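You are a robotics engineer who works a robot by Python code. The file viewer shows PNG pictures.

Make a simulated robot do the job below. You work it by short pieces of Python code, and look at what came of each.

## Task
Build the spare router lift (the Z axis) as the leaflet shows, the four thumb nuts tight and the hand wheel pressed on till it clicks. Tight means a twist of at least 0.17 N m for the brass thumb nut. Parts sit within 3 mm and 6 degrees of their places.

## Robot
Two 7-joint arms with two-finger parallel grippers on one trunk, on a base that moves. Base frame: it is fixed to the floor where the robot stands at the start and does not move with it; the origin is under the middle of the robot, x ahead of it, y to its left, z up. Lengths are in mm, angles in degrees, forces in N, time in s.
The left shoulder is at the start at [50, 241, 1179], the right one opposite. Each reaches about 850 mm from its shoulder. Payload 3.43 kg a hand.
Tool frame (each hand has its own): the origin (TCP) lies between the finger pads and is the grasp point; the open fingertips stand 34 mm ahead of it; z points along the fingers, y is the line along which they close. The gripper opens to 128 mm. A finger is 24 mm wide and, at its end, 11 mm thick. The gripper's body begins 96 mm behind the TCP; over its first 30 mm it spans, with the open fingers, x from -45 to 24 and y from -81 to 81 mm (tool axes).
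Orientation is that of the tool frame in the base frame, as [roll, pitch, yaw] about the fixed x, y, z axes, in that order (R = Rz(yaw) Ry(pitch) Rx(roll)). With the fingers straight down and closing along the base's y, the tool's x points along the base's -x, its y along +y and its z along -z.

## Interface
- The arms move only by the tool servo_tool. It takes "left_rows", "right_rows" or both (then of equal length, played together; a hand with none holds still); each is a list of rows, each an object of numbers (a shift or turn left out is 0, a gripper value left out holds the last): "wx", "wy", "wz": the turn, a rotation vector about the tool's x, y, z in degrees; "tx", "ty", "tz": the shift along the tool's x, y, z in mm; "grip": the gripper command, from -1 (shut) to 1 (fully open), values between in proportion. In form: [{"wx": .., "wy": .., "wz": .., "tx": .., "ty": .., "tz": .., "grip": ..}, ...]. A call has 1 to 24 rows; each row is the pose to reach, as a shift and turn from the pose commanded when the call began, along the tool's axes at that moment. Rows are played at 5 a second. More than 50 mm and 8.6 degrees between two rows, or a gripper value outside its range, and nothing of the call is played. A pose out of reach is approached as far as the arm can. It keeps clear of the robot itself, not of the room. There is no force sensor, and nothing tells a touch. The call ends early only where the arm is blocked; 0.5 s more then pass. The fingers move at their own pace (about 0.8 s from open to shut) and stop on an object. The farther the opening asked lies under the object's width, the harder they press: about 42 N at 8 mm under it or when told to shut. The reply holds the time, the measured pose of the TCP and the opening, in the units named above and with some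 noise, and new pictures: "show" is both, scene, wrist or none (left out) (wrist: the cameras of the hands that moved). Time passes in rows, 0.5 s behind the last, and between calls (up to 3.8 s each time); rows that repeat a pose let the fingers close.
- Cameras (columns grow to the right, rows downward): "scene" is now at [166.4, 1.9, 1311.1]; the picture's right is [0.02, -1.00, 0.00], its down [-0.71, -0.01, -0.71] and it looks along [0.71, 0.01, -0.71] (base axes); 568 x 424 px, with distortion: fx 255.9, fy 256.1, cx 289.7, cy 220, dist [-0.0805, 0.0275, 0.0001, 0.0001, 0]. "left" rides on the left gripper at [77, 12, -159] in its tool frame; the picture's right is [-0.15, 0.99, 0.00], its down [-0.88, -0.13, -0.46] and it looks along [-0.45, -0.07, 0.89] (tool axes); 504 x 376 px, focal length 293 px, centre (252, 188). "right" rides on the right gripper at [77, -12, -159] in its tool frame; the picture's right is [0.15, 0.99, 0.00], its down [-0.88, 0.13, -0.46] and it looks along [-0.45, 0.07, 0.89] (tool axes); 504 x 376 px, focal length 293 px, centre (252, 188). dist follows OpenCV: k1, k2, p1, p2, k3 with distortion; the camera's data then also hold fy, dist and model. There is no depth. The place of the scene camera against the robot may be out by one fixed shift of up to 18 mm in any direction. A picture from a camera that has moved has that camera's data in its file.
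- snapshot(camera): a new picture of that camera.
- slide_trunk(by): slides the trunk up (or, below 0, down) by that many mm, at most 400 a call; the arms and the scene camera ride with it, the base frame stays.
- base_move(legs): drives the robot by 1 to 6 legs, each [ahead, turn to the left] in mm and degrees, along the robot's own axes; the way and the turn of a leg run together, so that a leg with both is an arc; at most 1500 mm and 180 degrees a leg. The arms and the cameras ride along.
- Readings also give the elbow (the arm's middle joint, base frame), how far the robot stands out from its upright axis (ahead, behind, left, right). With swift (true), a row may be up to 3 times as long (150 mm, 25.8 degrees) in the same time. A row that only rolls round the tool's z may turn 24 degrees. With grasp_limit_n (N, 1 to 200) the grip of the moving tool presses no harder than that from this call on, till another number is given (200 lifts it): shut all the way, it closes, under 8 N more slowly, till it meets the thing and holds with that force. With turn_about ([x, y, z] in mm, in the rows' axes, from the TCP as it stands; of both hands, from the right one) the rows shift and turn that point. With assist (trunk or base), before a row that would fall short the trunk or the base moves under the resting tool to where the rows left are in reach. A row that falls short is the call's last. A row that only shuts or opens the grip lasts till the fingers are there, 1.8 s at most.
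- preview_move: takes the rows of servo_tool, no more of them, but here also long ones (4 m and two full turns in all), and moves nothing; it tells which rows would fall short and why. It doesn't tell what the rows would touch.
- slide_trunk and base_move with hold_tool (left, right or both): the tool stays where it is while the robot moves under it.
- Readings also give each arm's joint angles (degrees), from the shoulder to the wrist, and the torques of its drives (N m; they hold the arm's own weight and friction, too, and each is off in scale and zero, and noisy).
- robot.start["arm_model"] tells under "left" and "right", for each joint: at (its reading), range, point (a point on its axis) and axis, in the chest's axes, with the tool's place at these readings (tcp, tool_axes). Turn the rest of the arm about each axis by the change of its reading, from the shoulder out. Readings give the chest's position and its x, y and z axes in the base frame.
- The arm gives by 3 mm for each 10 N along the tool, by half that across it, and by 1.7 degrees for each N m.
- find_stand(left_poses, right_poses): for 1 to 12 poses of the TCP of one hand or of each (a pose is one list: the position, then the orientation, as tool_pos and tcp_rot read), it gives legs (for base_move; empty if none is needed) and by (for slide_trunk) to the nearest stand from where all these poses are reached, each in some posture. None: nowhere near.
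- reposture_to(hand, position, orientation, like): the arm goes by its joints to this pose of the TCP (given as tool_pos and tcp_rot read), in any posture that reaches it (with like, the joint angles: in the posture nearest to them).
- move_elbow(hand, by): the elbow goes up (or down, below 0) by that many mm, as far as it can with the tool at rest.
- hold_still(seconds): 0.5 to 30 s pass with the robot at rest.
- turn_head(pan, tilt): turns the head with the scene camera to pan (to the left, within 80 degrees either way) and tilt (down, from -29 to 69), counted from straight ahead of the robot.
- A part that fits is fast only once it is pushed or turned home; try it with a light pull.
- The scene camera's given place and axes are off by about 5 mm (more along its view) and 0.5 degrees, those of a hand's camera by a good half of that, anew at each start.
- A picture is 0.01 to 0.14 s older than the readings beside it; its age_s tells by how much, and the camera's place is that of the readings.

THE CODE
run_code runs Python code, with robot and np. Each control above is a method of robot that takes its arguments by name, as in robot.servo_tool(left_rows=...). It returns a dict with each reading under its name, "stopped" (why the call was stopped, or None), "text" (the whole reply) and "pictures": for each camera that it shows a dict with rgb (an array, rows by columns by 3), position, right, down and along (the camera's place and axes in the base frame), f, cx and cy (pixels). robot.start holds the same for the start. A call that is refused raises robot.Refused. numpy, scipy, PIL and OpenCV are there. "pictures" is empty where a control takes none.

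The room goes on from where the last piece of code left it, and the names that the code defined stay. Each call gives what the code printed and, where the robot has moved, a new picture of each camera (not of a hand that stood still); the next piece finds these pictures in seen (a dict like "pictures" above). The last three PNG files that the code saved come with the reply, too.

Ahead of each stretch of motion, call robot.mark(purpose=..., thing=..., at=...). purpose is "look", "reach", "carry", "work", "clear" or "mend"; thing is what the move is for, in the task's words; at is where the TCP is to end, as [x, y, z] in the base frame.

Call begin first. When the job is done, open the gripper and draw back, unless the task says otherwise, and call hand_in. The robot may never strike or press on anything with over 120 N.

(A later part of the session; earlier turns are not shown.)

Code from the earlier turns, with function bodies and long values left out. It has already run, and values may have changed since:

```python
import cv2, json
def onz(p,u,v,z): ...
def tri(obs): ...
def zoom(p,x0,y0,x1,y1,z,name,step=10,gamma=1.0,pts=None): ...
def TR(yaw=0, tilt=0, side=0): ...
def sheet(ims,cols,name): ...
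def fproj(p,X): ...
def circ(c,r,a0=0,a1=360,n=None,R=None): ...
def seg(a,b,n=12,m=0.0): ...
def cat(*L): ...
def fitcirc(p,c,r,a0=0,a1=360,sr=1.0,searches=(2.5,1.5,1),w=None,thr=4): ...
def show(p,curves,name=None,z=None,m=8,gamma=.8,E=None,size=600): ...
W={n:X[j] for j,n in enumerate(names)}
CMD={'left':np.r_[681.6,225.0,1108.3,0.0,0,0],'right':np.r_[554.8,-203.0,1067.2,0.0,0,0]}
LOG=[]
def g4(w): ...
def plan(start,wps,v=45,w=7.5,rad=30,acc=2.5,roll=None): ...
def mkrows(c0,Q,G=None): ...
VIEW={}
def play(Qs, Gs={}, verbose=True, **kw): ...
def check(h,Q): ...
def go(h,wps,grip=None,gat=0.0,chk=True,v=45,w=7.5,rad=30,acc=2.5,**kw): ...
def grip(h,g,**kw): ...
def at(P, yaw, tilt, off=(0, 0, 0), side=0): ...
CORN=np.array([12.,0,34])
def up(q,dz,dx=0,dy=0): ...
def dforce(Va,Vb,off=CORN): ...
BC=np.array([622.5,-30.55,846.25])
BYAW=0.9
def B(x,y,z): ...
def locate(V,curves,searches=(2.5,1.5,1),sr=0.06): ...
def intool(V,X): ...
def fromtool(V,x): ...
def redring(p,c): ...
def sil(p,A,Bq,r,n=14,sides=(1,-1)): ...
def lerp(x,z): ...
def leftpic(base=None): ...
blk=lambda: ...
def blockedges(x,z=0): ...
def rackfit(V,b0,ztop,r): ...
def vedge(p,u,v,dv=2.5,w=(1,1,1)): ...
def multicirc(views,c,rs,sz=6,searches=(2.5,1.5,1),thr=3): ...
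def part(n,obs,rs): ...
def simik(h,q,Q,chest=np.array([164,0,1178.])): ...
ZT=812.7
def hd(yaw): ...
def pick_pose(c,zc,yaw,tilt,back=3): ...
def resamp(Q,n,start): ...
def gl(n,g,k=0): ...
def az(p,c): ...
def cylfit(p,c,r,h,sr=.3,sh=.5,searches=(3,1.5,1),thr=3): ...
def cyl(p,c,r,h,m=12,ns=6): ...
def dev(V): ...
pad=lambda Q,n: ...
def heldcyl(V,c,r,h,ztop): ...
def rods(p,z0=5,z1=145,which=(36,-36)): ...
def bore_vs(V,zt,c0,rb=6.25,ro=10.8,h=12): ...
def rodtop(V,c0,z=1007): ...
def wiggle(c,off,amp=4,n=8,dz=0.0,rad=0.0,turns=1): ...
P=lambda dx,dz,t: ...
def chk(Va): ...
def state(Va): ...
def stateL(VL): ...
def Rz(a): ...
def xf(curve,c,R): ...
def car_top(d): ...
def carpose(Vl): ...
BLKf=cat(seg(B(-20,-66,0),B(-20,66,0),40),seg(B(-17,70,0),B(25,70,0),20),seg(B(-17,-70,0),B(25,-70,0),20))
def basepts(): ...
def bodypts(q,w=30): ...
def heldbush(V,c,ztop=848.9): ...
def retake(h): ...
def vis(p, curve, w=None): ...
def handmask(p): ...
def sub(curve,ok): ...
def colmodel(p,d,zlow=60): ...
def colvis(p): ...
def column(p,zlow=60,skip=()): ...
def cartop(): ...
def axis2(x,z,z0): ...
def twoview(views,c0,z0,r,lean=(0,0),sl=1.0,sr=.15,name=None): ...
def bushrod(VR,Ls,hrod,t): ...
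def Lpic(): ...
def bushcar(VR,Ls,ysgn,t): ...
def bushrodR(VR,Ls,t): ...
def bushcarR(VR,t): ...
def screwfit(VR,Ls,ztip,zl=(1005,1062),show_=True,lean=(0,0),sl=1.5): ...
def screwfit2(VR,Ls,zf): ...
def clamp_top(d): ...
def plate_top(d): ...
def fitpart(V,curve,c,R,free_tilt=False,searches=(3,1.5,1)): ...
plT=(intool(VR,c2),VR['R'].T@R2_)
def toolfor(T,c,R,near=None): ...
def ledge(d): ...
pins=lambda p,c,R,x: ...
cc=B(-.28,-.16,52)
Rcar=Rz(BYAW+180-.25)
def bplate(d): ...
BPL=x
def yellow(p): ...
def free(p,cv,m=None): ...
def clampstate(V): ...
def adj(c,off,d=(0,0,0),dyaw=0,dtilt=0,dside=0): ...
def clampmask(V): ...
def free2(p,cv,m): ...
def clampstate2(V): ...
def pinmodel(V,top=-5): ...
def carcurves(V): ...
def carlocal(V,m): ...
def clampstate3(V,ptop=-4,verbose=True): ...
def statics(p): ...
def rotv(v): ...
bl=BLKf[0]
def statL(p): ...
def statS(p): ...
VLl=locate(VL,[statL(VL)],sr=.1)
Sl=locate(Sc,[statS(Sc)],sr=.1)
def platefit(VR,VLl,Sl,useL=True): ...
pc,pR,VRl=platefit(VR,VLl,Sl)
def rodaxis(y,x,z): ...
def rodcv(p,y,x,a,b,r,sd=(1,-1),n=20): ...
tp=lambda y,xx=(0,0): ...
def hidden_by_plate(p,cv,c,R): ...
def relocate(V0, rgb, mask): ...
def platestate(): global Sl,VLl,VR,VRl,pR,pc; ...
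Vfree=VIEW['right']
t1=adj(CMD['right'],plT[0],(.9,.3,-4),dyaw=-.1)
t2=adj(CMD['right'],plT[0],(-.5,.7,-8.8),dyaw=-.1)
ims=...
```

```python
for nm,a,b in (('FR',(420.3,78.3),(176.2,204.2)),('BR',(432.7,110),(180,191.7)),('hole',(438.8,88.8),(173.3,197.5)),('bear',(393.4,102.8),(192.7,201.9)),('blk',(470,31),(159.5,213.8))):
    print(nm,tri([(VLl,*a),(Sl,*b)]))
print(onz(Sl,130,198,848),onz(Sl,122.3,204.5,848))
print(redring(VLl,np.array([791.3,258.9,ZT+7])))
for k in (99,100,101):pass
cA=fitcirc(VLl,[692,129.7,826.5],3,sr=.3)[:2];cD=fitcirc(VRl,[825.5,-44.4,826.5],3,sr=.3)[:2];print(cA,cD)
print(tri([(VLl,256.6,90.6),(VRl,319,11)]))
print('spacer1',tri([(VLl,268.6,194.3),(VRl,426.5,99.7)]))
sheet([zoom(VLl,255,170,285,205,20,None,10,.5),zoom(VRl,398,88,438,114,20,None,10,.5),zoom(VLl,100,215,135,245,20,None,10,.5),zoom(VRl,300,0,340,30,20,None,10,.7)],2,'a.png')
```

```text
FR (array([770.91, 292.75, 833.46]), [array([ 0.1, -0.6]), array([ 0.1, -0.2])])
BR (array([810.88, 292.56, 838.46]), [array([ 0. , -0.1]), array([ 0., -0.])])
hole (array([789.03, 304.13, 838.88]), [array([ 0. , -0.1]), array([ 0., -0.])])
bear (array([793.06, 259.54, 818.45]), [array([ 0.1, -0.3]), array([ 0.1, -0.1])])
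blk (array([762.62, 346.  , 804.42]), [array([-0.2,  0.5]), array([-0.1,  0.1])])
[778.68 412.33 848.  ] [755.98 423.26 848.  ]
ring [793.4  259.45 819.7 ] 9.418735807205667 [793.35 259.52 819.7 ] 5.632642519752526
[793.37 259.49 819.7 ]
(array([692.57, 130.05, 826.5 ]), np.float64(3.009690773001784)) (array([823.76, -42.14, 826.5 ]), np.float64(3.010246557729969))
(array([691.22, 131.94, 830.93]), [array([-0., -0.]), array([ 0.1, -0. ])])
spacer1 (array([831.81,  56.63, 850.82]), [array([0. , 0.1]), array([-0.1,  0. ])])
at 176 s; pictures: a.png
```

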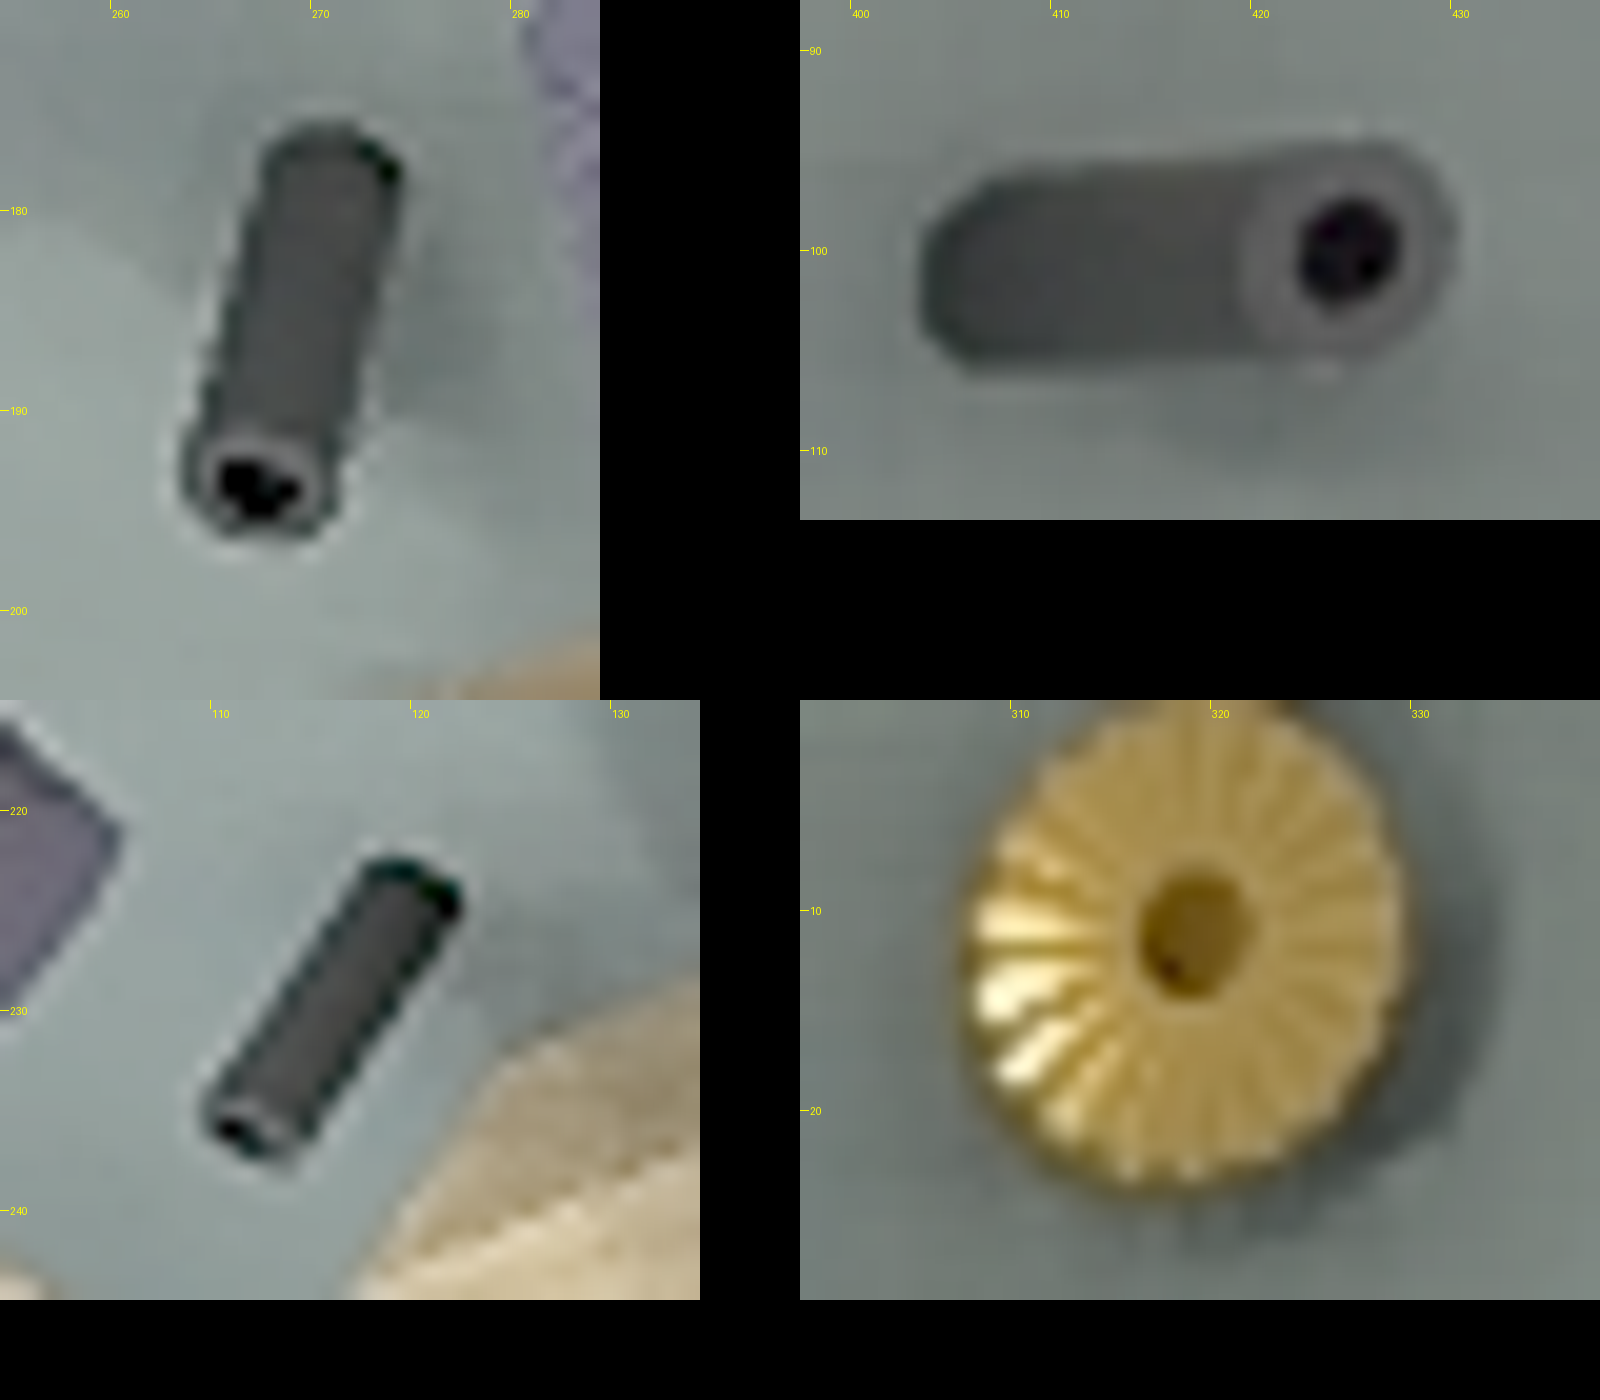

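```python
cb=np.array([792.8,259.3,ZT+7]);nD=np.array([825.5,-44.4,826.3])
hL=pick_pose(cb,ZT+26,85,25,3);hR=np.r_[nD[:2],826.5+18+34,0,0,0]
QL=plan(CMD['left'],[np.r_[770,225,960,55,22,-3],hL],rad=60)
c0=CMD['right']
QR=plan(c0,[up(c0,80),np.r_[790,-50,1100,-30,-3,0],np.r_[nD[:2],960,0,0,0],hR],rad=[35,70,40])
n=max(len(QL),len(QR));print(len(QL),len(QR))
QLp=np.vstack([np.tile(CMD['left'],(n-len(QL),1)),QL]) if len(QL)<n else QL
def check2(QL,QR):
    n=max(len(QL),len(QR));QL=pad(QL,n);QR=pad(QR,n)
    idx=np.unique(np.linspace(0,n-1,min(24,n)).round().astype(int))
    t=robot.preview_move(left_rows=mkrows(CMD['left'],QL[idx]),right_rows=mkrows(CMD['right'],QR[idx]))['text'];print(t);return 'every row' in t
check2(QL,QR)
def simrep(h,Q):
    o=simik(h,VIEW[h]['q'],Q);q=np.array([a[0] for a in o]);el=np.array([a[2] for a in o])
    print(h,'q end',q[-1].round(),'qmin',q.min(0).round(),'qmax',q.max(0).round(),'err',round(max(a[1] for a in o),2),'elbow end',el[-1].round(),'max|y|',np.abs(el[:,1]).max().round())
simrep('left',QL);simrep('right',QR)
```

```text
19 18
right hand would fall short: row 10, 11, 12, 13, 14, 15, 16, 17, 18, 19 (row 10: the arm is stretched; short by 10.0 mm and 4.0 degrees; no clear posture reaches the last pose from here; it does with the base 100.0 mm ahead and 0.0 to the left; it does with the tool turned by [21.0, -21.0, 0.0] degrees about the base axes; with assist the robot looks for a place from which the rows are in reach)
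left q end [  81.   12.  -91.   42. -116.   93.  -63.] qmin [  81.   12.  -91.   42. -116.   81. -160.] qmax [ 90.  49. -76.  98. -81.  94. -63.] err 0.0 elbow end [ 518.  287. 1132.] max|y| 464.0
right q end [  84.  -14.  -98.    8.  -84.   78. -158.] qmin [  84.  -14.  -99.    8.  -84.   78. -158.] qmax [112.  23. -93.  89. -64. 104. -27.] err 20.28 elbow end [ 508. -147. 1146.] max|y| 346.0
at 176 s; pictures: scene
```

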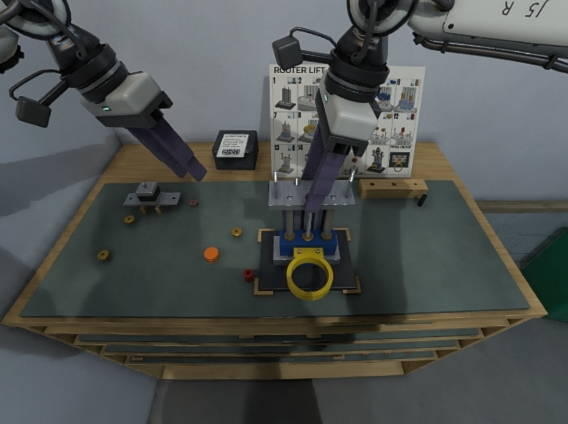

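```python
NG=np.array([0,0,34-7.])   # nut's top centre in tool frame is at z=27-? placeholder
hR=at(np.r_[nD[:2],826.5+20],0,10,(0,0,34))
QR=plan(c0,[up(c0,80),np.r_[770,-50,1095,-35,6,0],at(np.r_[nD[:2],925],0,10,(0,0,34)),hR],rad=[35,70,40])
print(len(QR),check2(QL,QR));simrep('right',QR)
simrep('right',np.vstack([QR,[at(np.r_[nD[:2],816],0,10,(0,0,34))]]))
print(robot.start['arm_model']['right'])
```

```text
every row is in reach
18 True
right q end [  87.   -6. -104.   28.  -85.   73. -145.] qmin [  87.   -6. -104.   28.  -85.   73. -145.] qmax [113.  23. -93.  89. -64.  99. -27.] err 0.0 elbow end [ 520. -191. 1156.] max|y| 346.0
right q end [  83.   -8. -104.   23.  -86.   70. -148.] qmin [  83.   -8. -104.   23.  -86.   70. -148.] qmax [113.  23. -93.  89. -64.  99. -27.] err 0.01 elbow end [ 516. -179. 1138.] max|y| 346.0
{'at': [91.34, 47.22, -67.35, 114.21, -78.9, 111.02, -110.72], 'range': [[-66.0, 170.0], [-23.0, 147.0], [-147.0, 147.0], [2.0, 144.0], [-164.0, 164.0], [-115.0, 115.0], [-172.0, 172.0]], 'point': [[50.0, -176.7, 0.0], [50.0, -241.1, 0.0], [113.1, -309.4, 1.5], [273.9, -456.1, 12.9], [323.5, -380.6, 51.0], [391.0, -202.6, 124.2], [391.0, -202.6, 69.2]], 'axis': [[0.0, -1.0, 0.0], [0.0234, 0.0, -0.9997], [0.679, -0.734, 0.0159], [-0.3042, -0.2616, 0.916], [0.331, 0.8726, 0.3591], [-0.9351, 0.3543, 0.0008], [-0.0006, 0.0007, -1.0]], 'slides': [False, False, False, False, False, False, False], 'tcp': [390.9, -202.4, -111.8], 'tool_axes': [[-1.0, 0.0006, 0.0006], [0.0006, 1.0, 0.0007], [-0.0006, 0.0007, -1.0]]}
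at 176 s; pictures: scene
```

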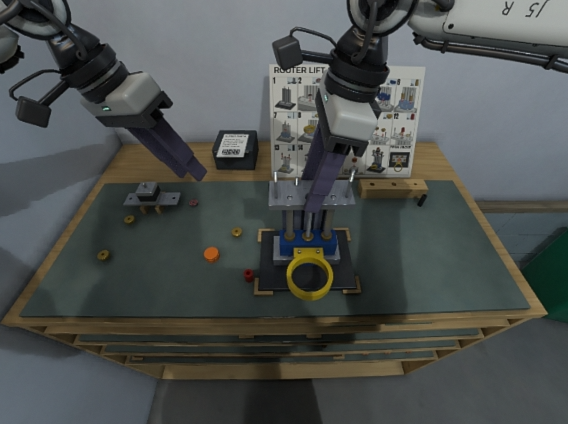

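```python
hR=at(np.r_[nD[:2],826.5+20],-118,-14,(0,0,34))
QR=plan(c0,[up(c0,80),np.r_[770,-50,1095,-105,-14,0],at(np.r_[nD[:2],925],-118,-14,(0,0,34)),hR],rad=[35,70,40])
print(len(QR),check2(QL,QR));simrep('right',QR)
def segd(a,b,P):
    t=np.clip((P-a)@(b-a)/((b-a)@(b-a)),0,1);return np.linalg.norm(a+t*(b-a)-P)
def armclear(h,Q,pts):
    o=simik(h,VIEW[h]['q'],Q);out=[]
    for c,(q,e,el) in zip(Q,o):
        wr=c[:3]-236*TR(*c[3:])[:,2]
        out.append(min(segd(el,wr,P) for P in pts))
    return np.round(out)
TOPS=[B(0,59,217),B(0,-59,217),B(42,-70,162),B(42,70,162)]
print(armclear('right',np.vstack([QR,[up(hR,-30)]]),TOPS),armclear('left',QL,TOPS))
```

```text
every row is in reach
12 True
right q end [  86.    0. -103.   28.  -72.   69.  -36.] qmin [  86.    0. -103.   28.  -72.   69.  -36.] qmax [113.  23. -94.  89. -64.  88. -27.] err 0.0 elbow end [ 523. -223. 1153.] max|y| 346.0
[210. 234. 268. 267. 259. 240. 213. 184. 154. 127. 111. 105.  87.] [312. 308. 300. 290. 279. 268. 255. 243. 231. 219. 209. 200. 193. 189. 187. 183. 180. 179. 178.]
at 176 s; pictures: scene
```

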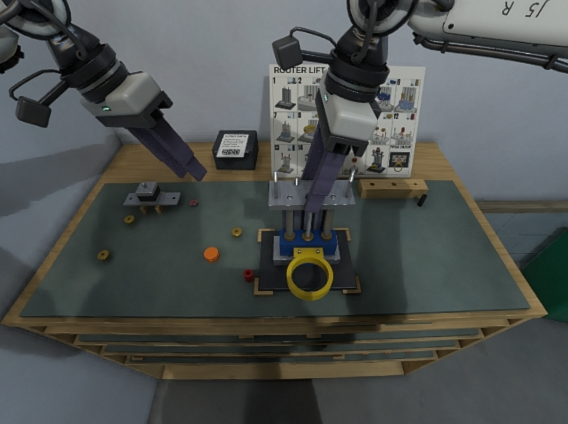

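```python
robot.mark(purpose='clear',thing='top plate',at=list(up(c0,80)[:3]))
grip('right',g4(72))
robot.mark(purpose='reach',thing='second bearing and thumb nut',at=list(hL[:3]))
QR=plan(c0,[up(c0,80),np.r_[770,-50,1095,-105,-14,0],at(np.r_[nD[:2],925],-118,-14,(0,0,34)),hR],rad=[35,70,40],v=32)
play({'left':QL,'right':QR},{'left':gl(len(QL),g4(33),2),'right':gl(len(QR),g4(36),7)})
VL=VIEW['left'];VR=VIEW['right']
a=zoom(VL,190,90,320,200,7,None,10,.7);b=zoom(VR,190,90,320,200,7,None,10,.7);sheet([a,b],2,'a.png')
```

```text
right #104 t 177.3 cmd [ 637.21  -34.86 1033.36  -89.01  -11.86   -0.18] dev [-0.01 -0.14 -1.06] [-0.53  1.05 -0.44] [ 0.22 -0.01 -0.06] w 71.8 
   q [106.8  23.4 -97.3  89.4 -69.   79.2 -26.9] tau [12.98 -0.23  6.36 -1.6   0.06 -0.2  -0.07] elb [494.4, -344.9, 1261.0] chest [164.1, -0.8, 1177.4]
left #105 t 181.8 cmd [792.23 252.83 874.59  85.    25.     0.  ] dev [-2.03 -1.33 -0.09] [-0.19  0.54 -0.01] [ 0.   -0.05 -0.04] w 33.0 
   q [  81.8   13.2  -92.3   44.3 -114.8   92.9  -62.4] tau [16.82  0.19  6.24 -0.28 -0.43  0.18 -0.07] elb [518.6, 290.3, 1134.5] chest [164.4, -0.0, 1178.7]
right #106 t 181.8 cmd [ 821.64  -51.66  879.49 -118.    -14.      0.  ] dev [-0.14  1.66  2.61] [-0.13  0.51  2.53] [ 0.23 -0.18 -0.37] w 35.6 
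   q [  86.    -0.3 -101.3   27.3  -72.9   70.   -37.3] tau [17.01 -1.07  3.11 -0.57  0.11 -0.25 -0.04] elb [523.2, -219.4, 1154.0] chest [164.4, -0.0, 1178.7]
at 182 s; pictures: scene, right, left, a.png
```

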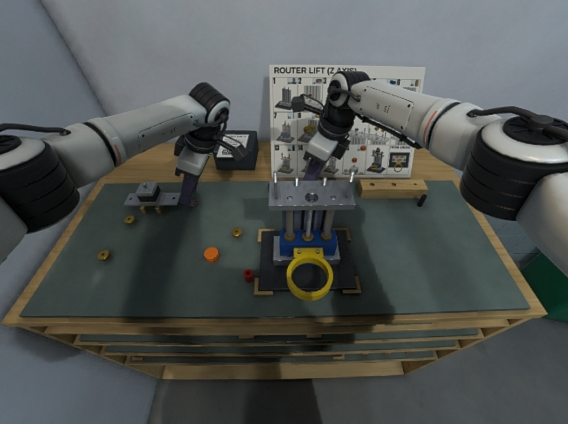

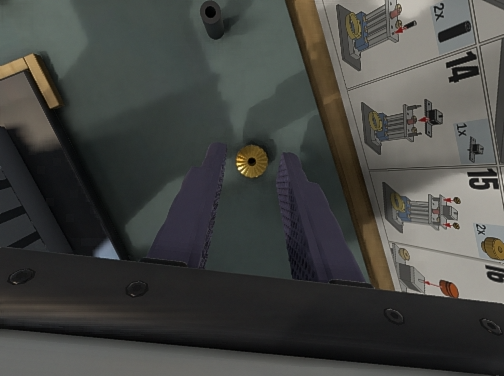

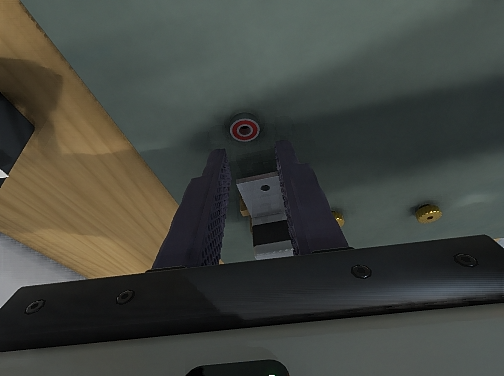

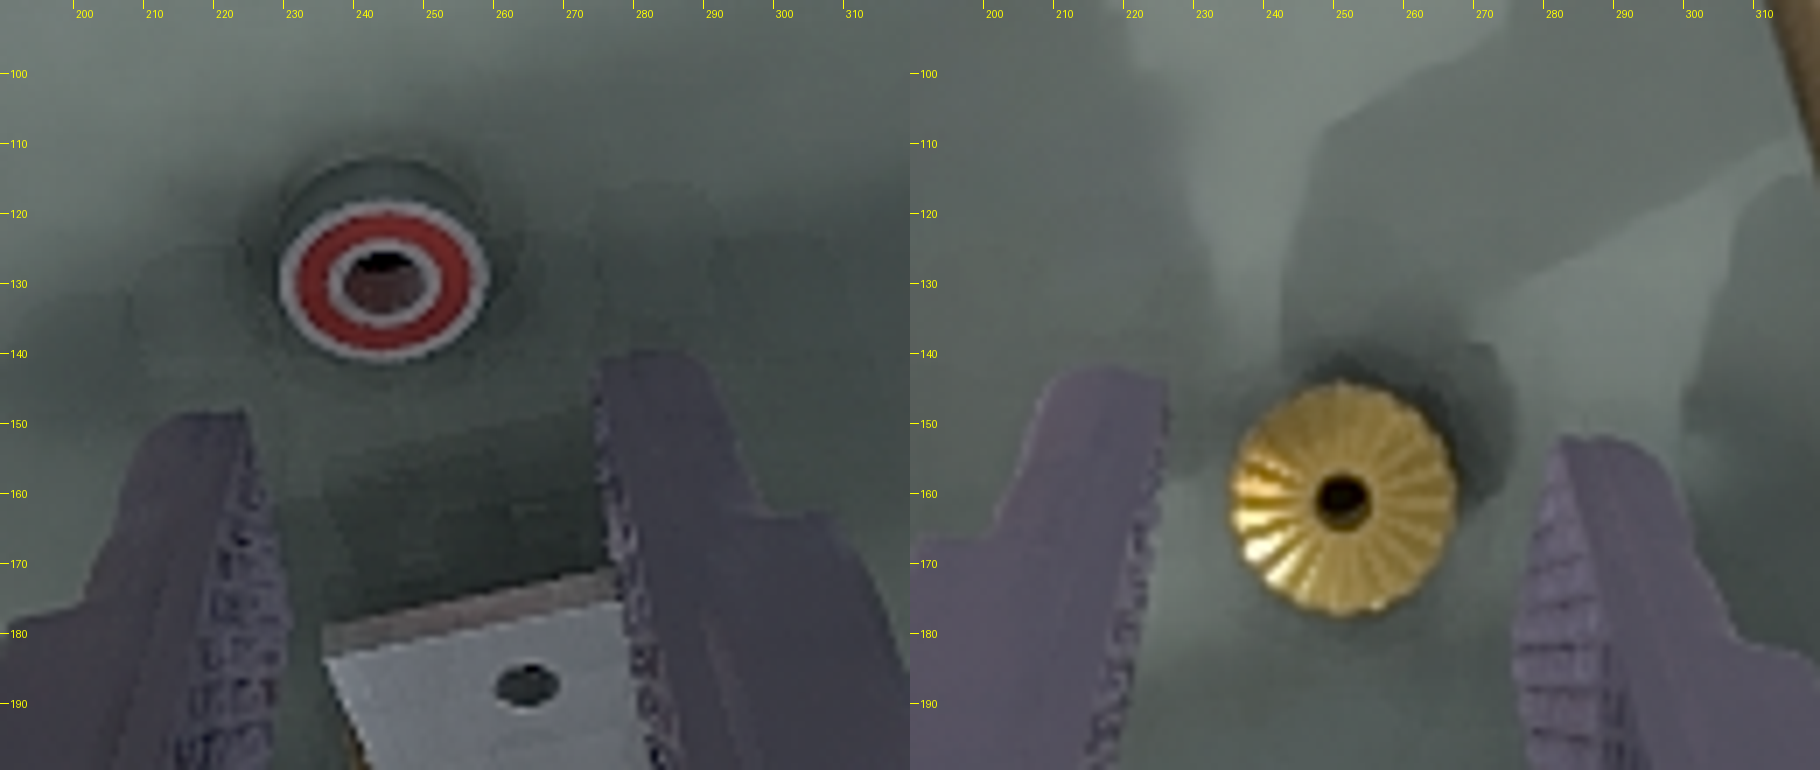

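```python
V105=VL;V106=VR
cb=redring(VL,np.array([792.8,259.3,ZT+7]));print(cb,fitcirc(VL,cb,11,sr=.3)[:2])
for r in (3,12): print(fitcirc(VR,nD,r,sr=.5)[:2])
a=zoom(VL,408,196,450,232,20,None,10,.6);b=zoom(VL,320,200,356,232,20,None,10,.6)
cB=W['nutB'];print(fproj(VL,np.array([[cB[0],cB[1],z] for z in(ZT,820,826.5)])))
c=show(VL,[circ(cB,12,n=20),circ([cB[0],cB[1],ZT],6,n=12)],size=800,m=6,gamma=.6)
d=zoom(VR,455,215,504,275,14,None,10,.6)
sheet([a,b,c,d],2,'a.png')
zoom(VR,330,0,504,300,4.5,'b.png',0,.6)
```

```text
ring [794.72 259.02 819.7 ] 9.18570009731135 [794.77 259.06 819.7 ] 6.000215578746121
[794.75 259.04 819.7 ] (array([794.74, 259.  , 819.7 ]), np.float64(10.918625251152688))
(array([825.18, -44.64, 826.3 ]), np.float64(3.1485800935600827))
(array([825.43, -44.27, 826.3 ]), np.float64(12.20219126430681))
[[426.12 206.56]
 [428.96 212.01]
 [431.55 216.98]]
at 182 s; pictures: a.png, b.png
```

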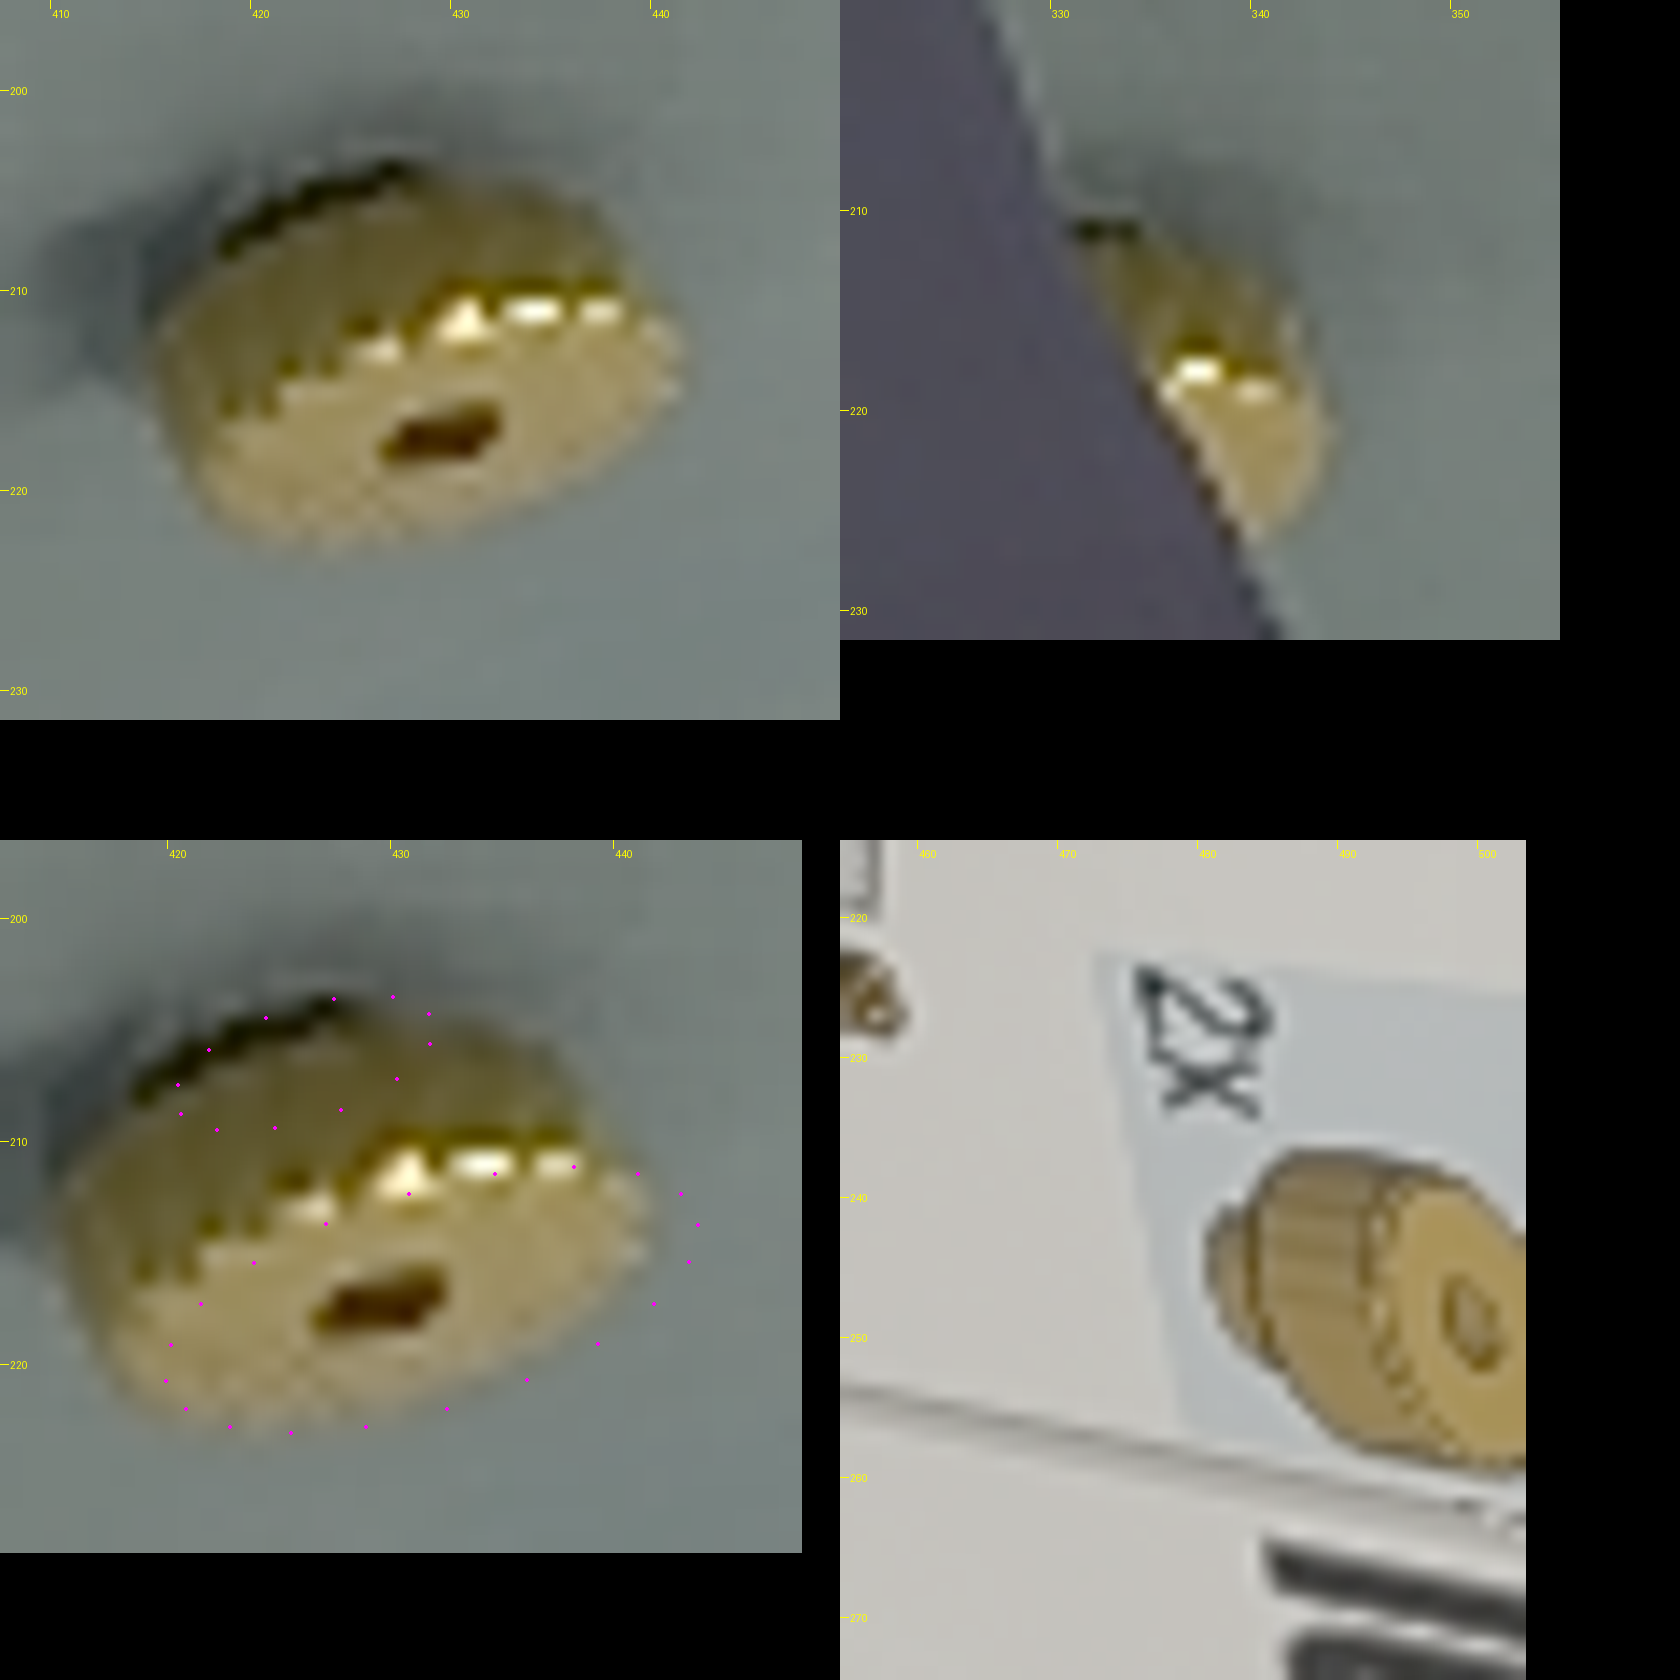

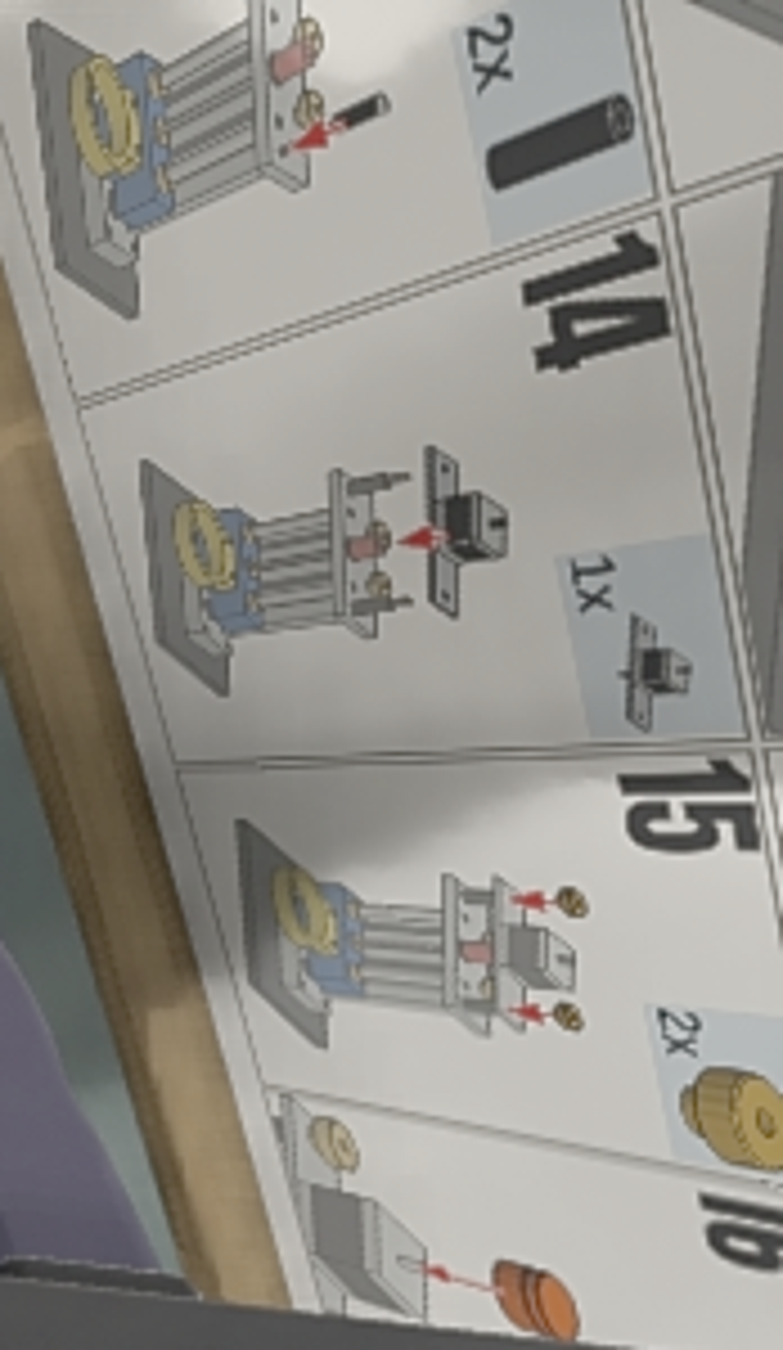

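```python
def rel(V,pose,k=1.0):
    p=np.array(pose,float);p[:3]-=k*(V['P']-V['cmd'][:3]);return p
nDm=np.array([825.3,-44.45,826.7])
gL=rel(VL,pick_pose(cb,ZT+1.5,85,25,3));gR=rel(VR,at(np.r_[nDm[:2],ZT+5.8],-118,-14,(0,0,34)),.8)
print(gL,gR)
robot.mark(purpose='reach',thing='second bearing and thumb nut',at=list(gL[:3]))
QL=plan(CMD['left'],[gL],v=12);QR=plan(CMD['right'],[gR],v=12)
play({'left':QL,'right':QR},verbose=False)
VL=VIEW['left'];VR=VIEW['right']
b=redring(VL,cb);print('bearing in tool',intool(VL,b),'corner z',fromtool(VL,CORN))
n_,r_,_=fitcirc(VR,nDm,12,sr=.5);print('nut in tool',intool(VR,n_),r_,fromtool(VR,(-12,0,34)))
```

```text
[795.29 252.97 850.13  85.    25.     0.  ] [ 821.55  -52.58  849.43 -118.    -14.      0.  ]
ring [794.05 258.06 819.7 ] 9.077441800884888 [794.07 258.01 819.7 ] 5.987589749985191
bearing in tool [ 8.02  1.02 29.44] corner z [794.93 256.27 813.89]
nut in tool [ 3.38  0.4  25.21] 12.16114779343656 [819.6  -54.91 814.41]
at 183 s; pictures: scene, right, left
```

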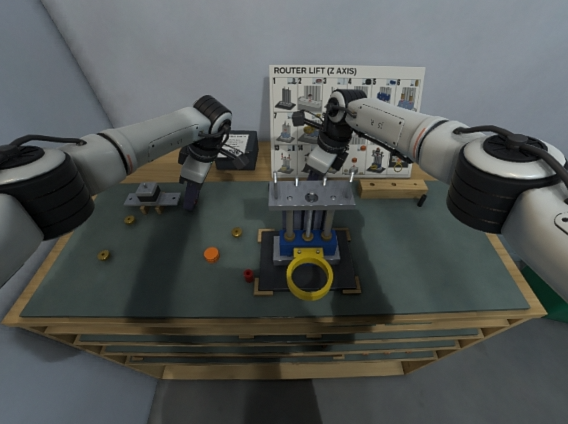

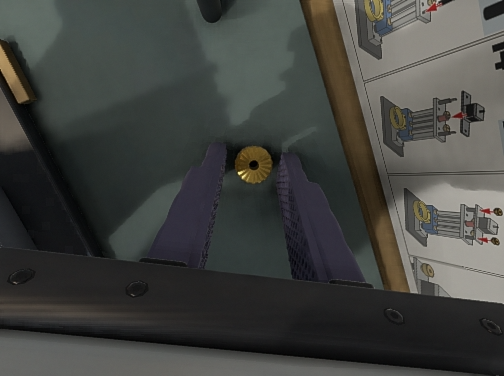

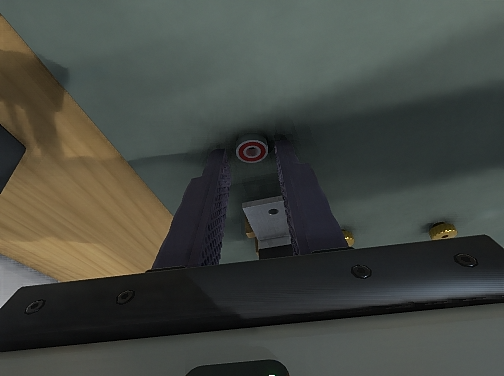

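```python
play({'left':CMD['left'][None],'right':CMD['right'][None]},{'left':[-1],'right':[-1]},grasp_limit_n=22)
VL=VIEW['left'];VR=VIEW['right']
b=redring(VL,b);bT=intool(VL,b);print('bearing in tool',bT)
n_,r_,_=fitcirc(VR,n_,12,sr=.5);h_,rh,_=fitcirc(VR,n_,3,sr=.3);print('nut in tool',intool(VR,n_),r_,intool(VR,h_),rh)
nT=(intool(VR,(n_+h_)/2),VR['R'].T@np.array([0,0,1.]));Vnut0=VR
hovB=at(B(0,0,175+7+9),0,25,bT)
c0=CMD['left']
QL=plan(c0,[up(c0,110,0,-8),np.r_[700,130,1105,40,25,0],up(hovB,25,0,12),hovB],rad=[50,70,20])
print(len(QL),hovB,check('left',QL));simrep('left',QL)
print([np.round(q[:3]+TR(*q[3:])@bT-BC) for q in QL])
```

```text
left #109 t 184.6 cmd [795.29 252.97 850.13  85.    25.     0.  ] dev [-1.09 -0.27  0.47] [-0.29  0.39 -1.38] [-0.14 -0.06 -0.03] w 20.8 
   q [  79.6   11.   -93.    39.5 -115.3   89.7  -63.8] tau [16.34  0.71  5.84 -0.07 -0.47  0.22 -0.06] elb [519.6, 277.4, 1123.0] chest [164.3, -0.1, 1178.7]
right #110 t 184.6 cmd [ 821.55  -52.58  849.43 -118.    -14.      0.  ] dev [-0.75  0.58  0.97] [0.27 0.99 0.81] [ 0.26 -0.18 -0.26] w 23.7 
   q [  82.6   -1.9 -101.4   23.6  -73.3   67.8  -39.7] tau [16.98 -1.53  2.9  -0.85  0.17 -0.27 -0.08] elb [520.0, -210.0, 1137.1] chest [164.3, -0.1, 1178.7]
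ring [794.96 258.19 819.7 ] 9.082032877902812 [795.03 258.19 819.7 ] 5.956929849026445
bearing in tool [ 7.94  0.09 29.37]
nut in tool [ 3.12 -0.33 25.15] 12.210249811964546 [ 2.61 -0.18 25.02] 3.1831781959927063
17 [ 617.29  -30.64 1067.22    0.     25.      0.  ] True
left q end [ 100.    8.  -81.  101. -104.   99.  -90.] qmin [  80.    8.  -93.   39. -115.   90.  -90.] qmax [ 103.   21.  -79.  101. -101.  109.  -64.] err 0.0 elbow end [ 519.  266. 1233.] max|y| 333.0
[array([173., 288., -17.]), array([173., 286.,   8.]), array([173., 283.,  49.]), array([165., 271.,  90.]), array([151., 253., 119.]), array([136., 234., 142.]), array([122., 215., 166.]), array([107., 196., 189.]), array([ 92., 176., 208.]), array([ 77., 154., 220.]), array([ 63., 129., 225.]), array([ 48., 102., 224.]), array([ 34.,  74., 221.]), array([ 19.,  47., 219.]), array([  5.,  20., 216.]), array([  0.,   4., 199.]), array([  0.,   0., 191.])]
at 185 s; pictures: scene, right, left
```

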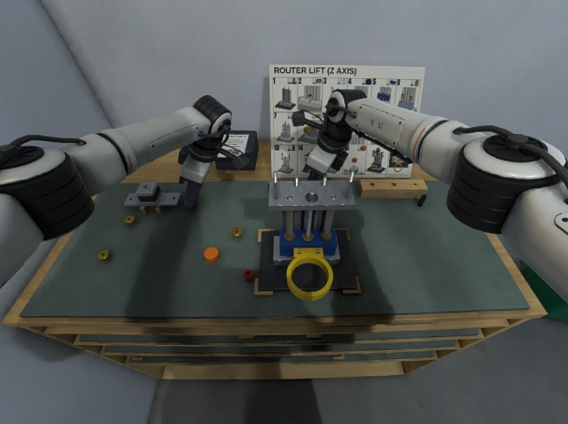

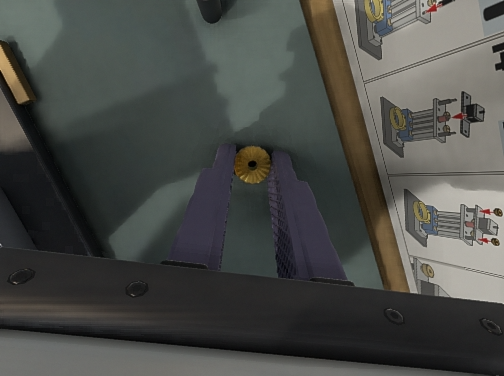

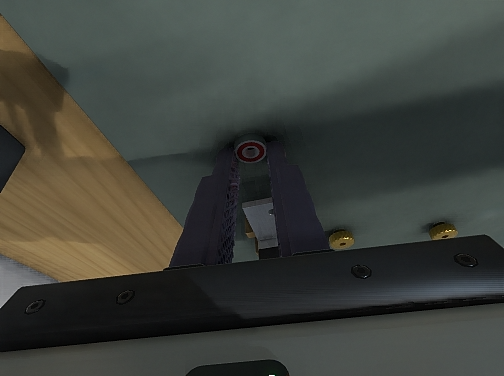

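```python
QL=plan(c0,[up(c0,130,0,-8),np.r_[700,130,1140,35,25,0],up(hovB,62,0,3),hovB],rad=[50,70,30])
print([np.round(q[:3]+TR(*q[3:])@bT-BC) for q in QL][-8:])
robot.mark(purpose='carry',thing='second bearing',at=list(hovB[:3]))
assert check('left',QL)
play({'left':QL})
VL=VIEW['left']
PLT=162.0
def topplate(p,m=None):
    cv=xf(cat(seg([-17,-68,0],[-17,68,0],50),seg([42,-68,0],[42,68,0],50),seg([-15,70,0],[40,70,0],20),seg([-15,-70,0],[40,-70,0],20),circ([0,36,0],4.25,n=16),circ([0,-36,0],4.25,n=16),circ([0,0,0],11.25,n=36)),B(0,0,PLT),Rz(BYAW))
    return free(p,cv,m)
show(VL,[topplate(VL)],'a.png',size=1400,m=15)
```

```text
[array([ 77., 151., 255.]), array([ 61., 123., 260.]), array([ 44.,  90., 259.]), array([ 27.,  57., 257.]), array([ 10.,  23., 254.]), array([  0.,   2., 226.]), array([  0.,   0., 200.]), array([  0.,   0., 191.])]
left #111 t 188.8 cmd [ 617.29  -30.64 1067.22    0.     25.      0.  ] dev [-1.69  0.24  0.58] [-0.36  0.08  0.41] [ 0.04 -0.06 -0.03] w 20.8 
   q [110.    9.2 -91.2 101.2 -95.   89.  -87.8] tau [12.27  1.34  8.76 -1.85 -0.63  0.02  0.  ] elb [505.3, 272.2, 1287.6] chest [163.8, -0.4, 1179.5]
at 189 s; pictures: scene, left, a.png
```

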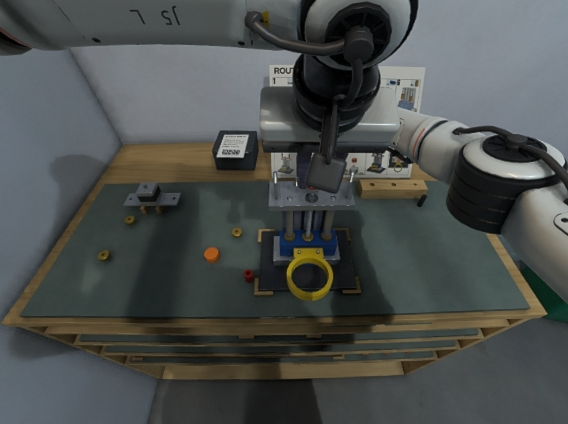

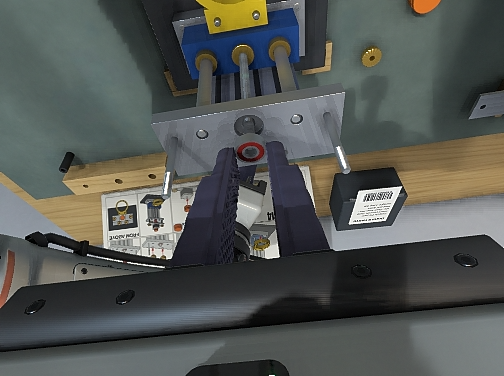

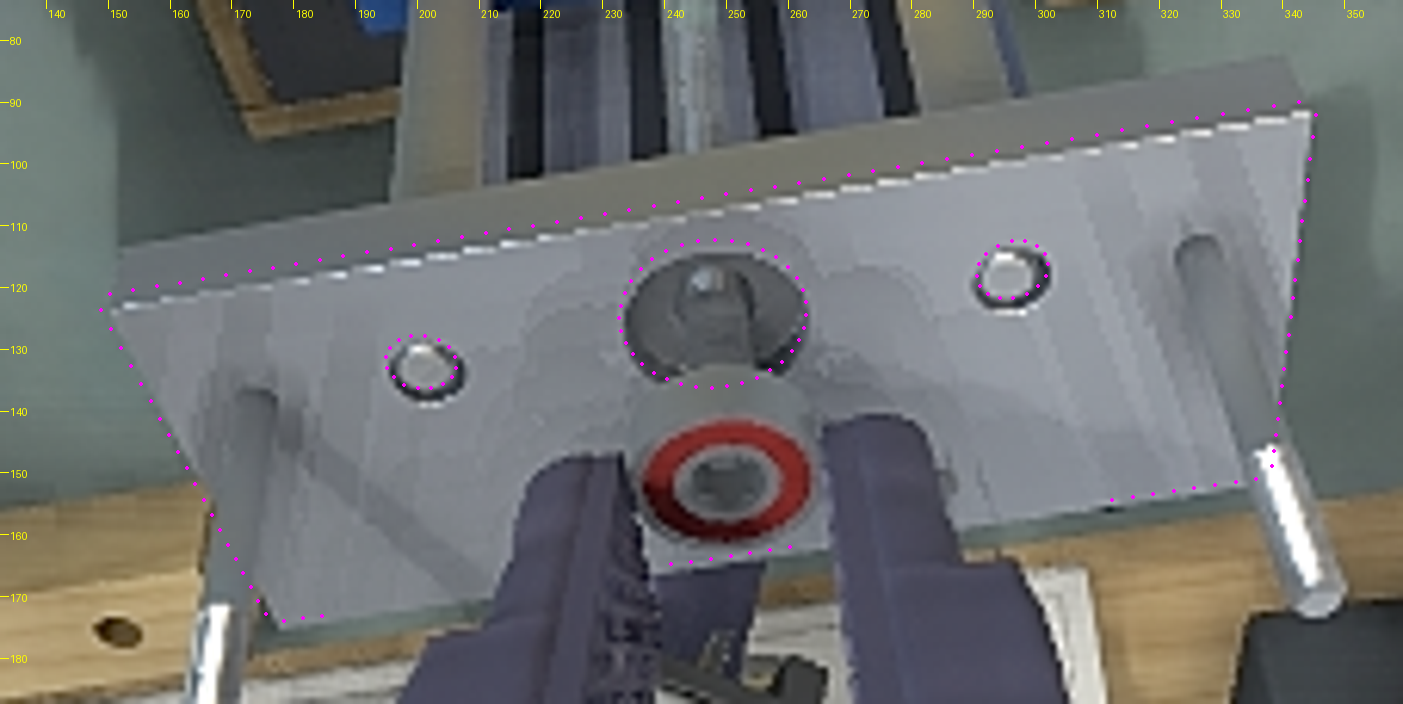

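```python
def discmask(V,c,r,h,ax=None):
    m=np.zeros((376,504),np.uint8);P=np.vstack([circ(c,r,n=24)[0],circ(np.array(c)-[0,0,h],r,n=24)[0]])
    cv2.fillConvexPoly(m,cv2.convexHull(fproj(V,P).round().astype(np.int32)),1);return cv2.dilate(m,np.ones((5,5),np.uint8))>0
def platecv(V,m):
    cv=xf(cat(seg([-17,-68,0],[-17,68,0],40),seg([-17,-68,-12],[-17,68,-12],40),seg([42,-68,0],[42,68,0],50),seg([-15,70,0],[25,70,0],20),seg([-15,-70,0],[10,-70,0],14),circ([0,36,0],4.6,n=16),circ([0,-36,0],4.6,n=16),circ([0,0,0],11.25,n=36)),B(0,0,PLT),Rz(BYAW))
    return free(V,cat(cv,sil(V,B(0,59,165),B(0,59,214),3,14),sil(V,B(0,-59,165),B(0,-59,214),3,14)),m)
def bearstate(V):
    m=discmask(V,fromtool(V,bT),11,7)
    cv=platecv(V,m);cs=free(V,cat(xf(cat(seg([18,-54,0],[18,-30,0],10),seg([18,30,0],[18,54,0],10)),cc,Rcar),seg(B(-45,BPL[1],BPL[3]),B(35,BPL[1],BPL[3]),10),sub(BLKf,np.abs(((bl-BC)@Rz(BYAW))[:,1])>62)),m)
    Vl=locate(V,[cv],(3,1.5,1),sr=.07)
    b=redring(Vl,fromtool(Vl,bT));print('bearing top in B',(b-BC)@Rz(BYAW),'in tool',intool(Vl,b))
    show(Vl,[cv,circ(b,9.2,n=16),circ(B(0,0,175),4,n=12),circ(B(0,59,217),3,n=12),circ(B(0,-59,217),3,n=12)],'a.png',size=1400,m=10);return Vl,b
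V111,b=bearstate(VL)
```

```text
locate [-2.85 -0.15  1.6   0.08  0.05 -0.13] mad 0.26 n 225 sd [0.19 0.26 0.19]
ring [ 618.38  -30.66 1039.19] 9.178536315905726 [ 618.42  -30.67 1039.19] 5.873695363366508
bearing top in B [ -4.1   -0.05 192.94] in tool [ 7.98  0.08 29.35]
at 189 s; pictures: a.png
```

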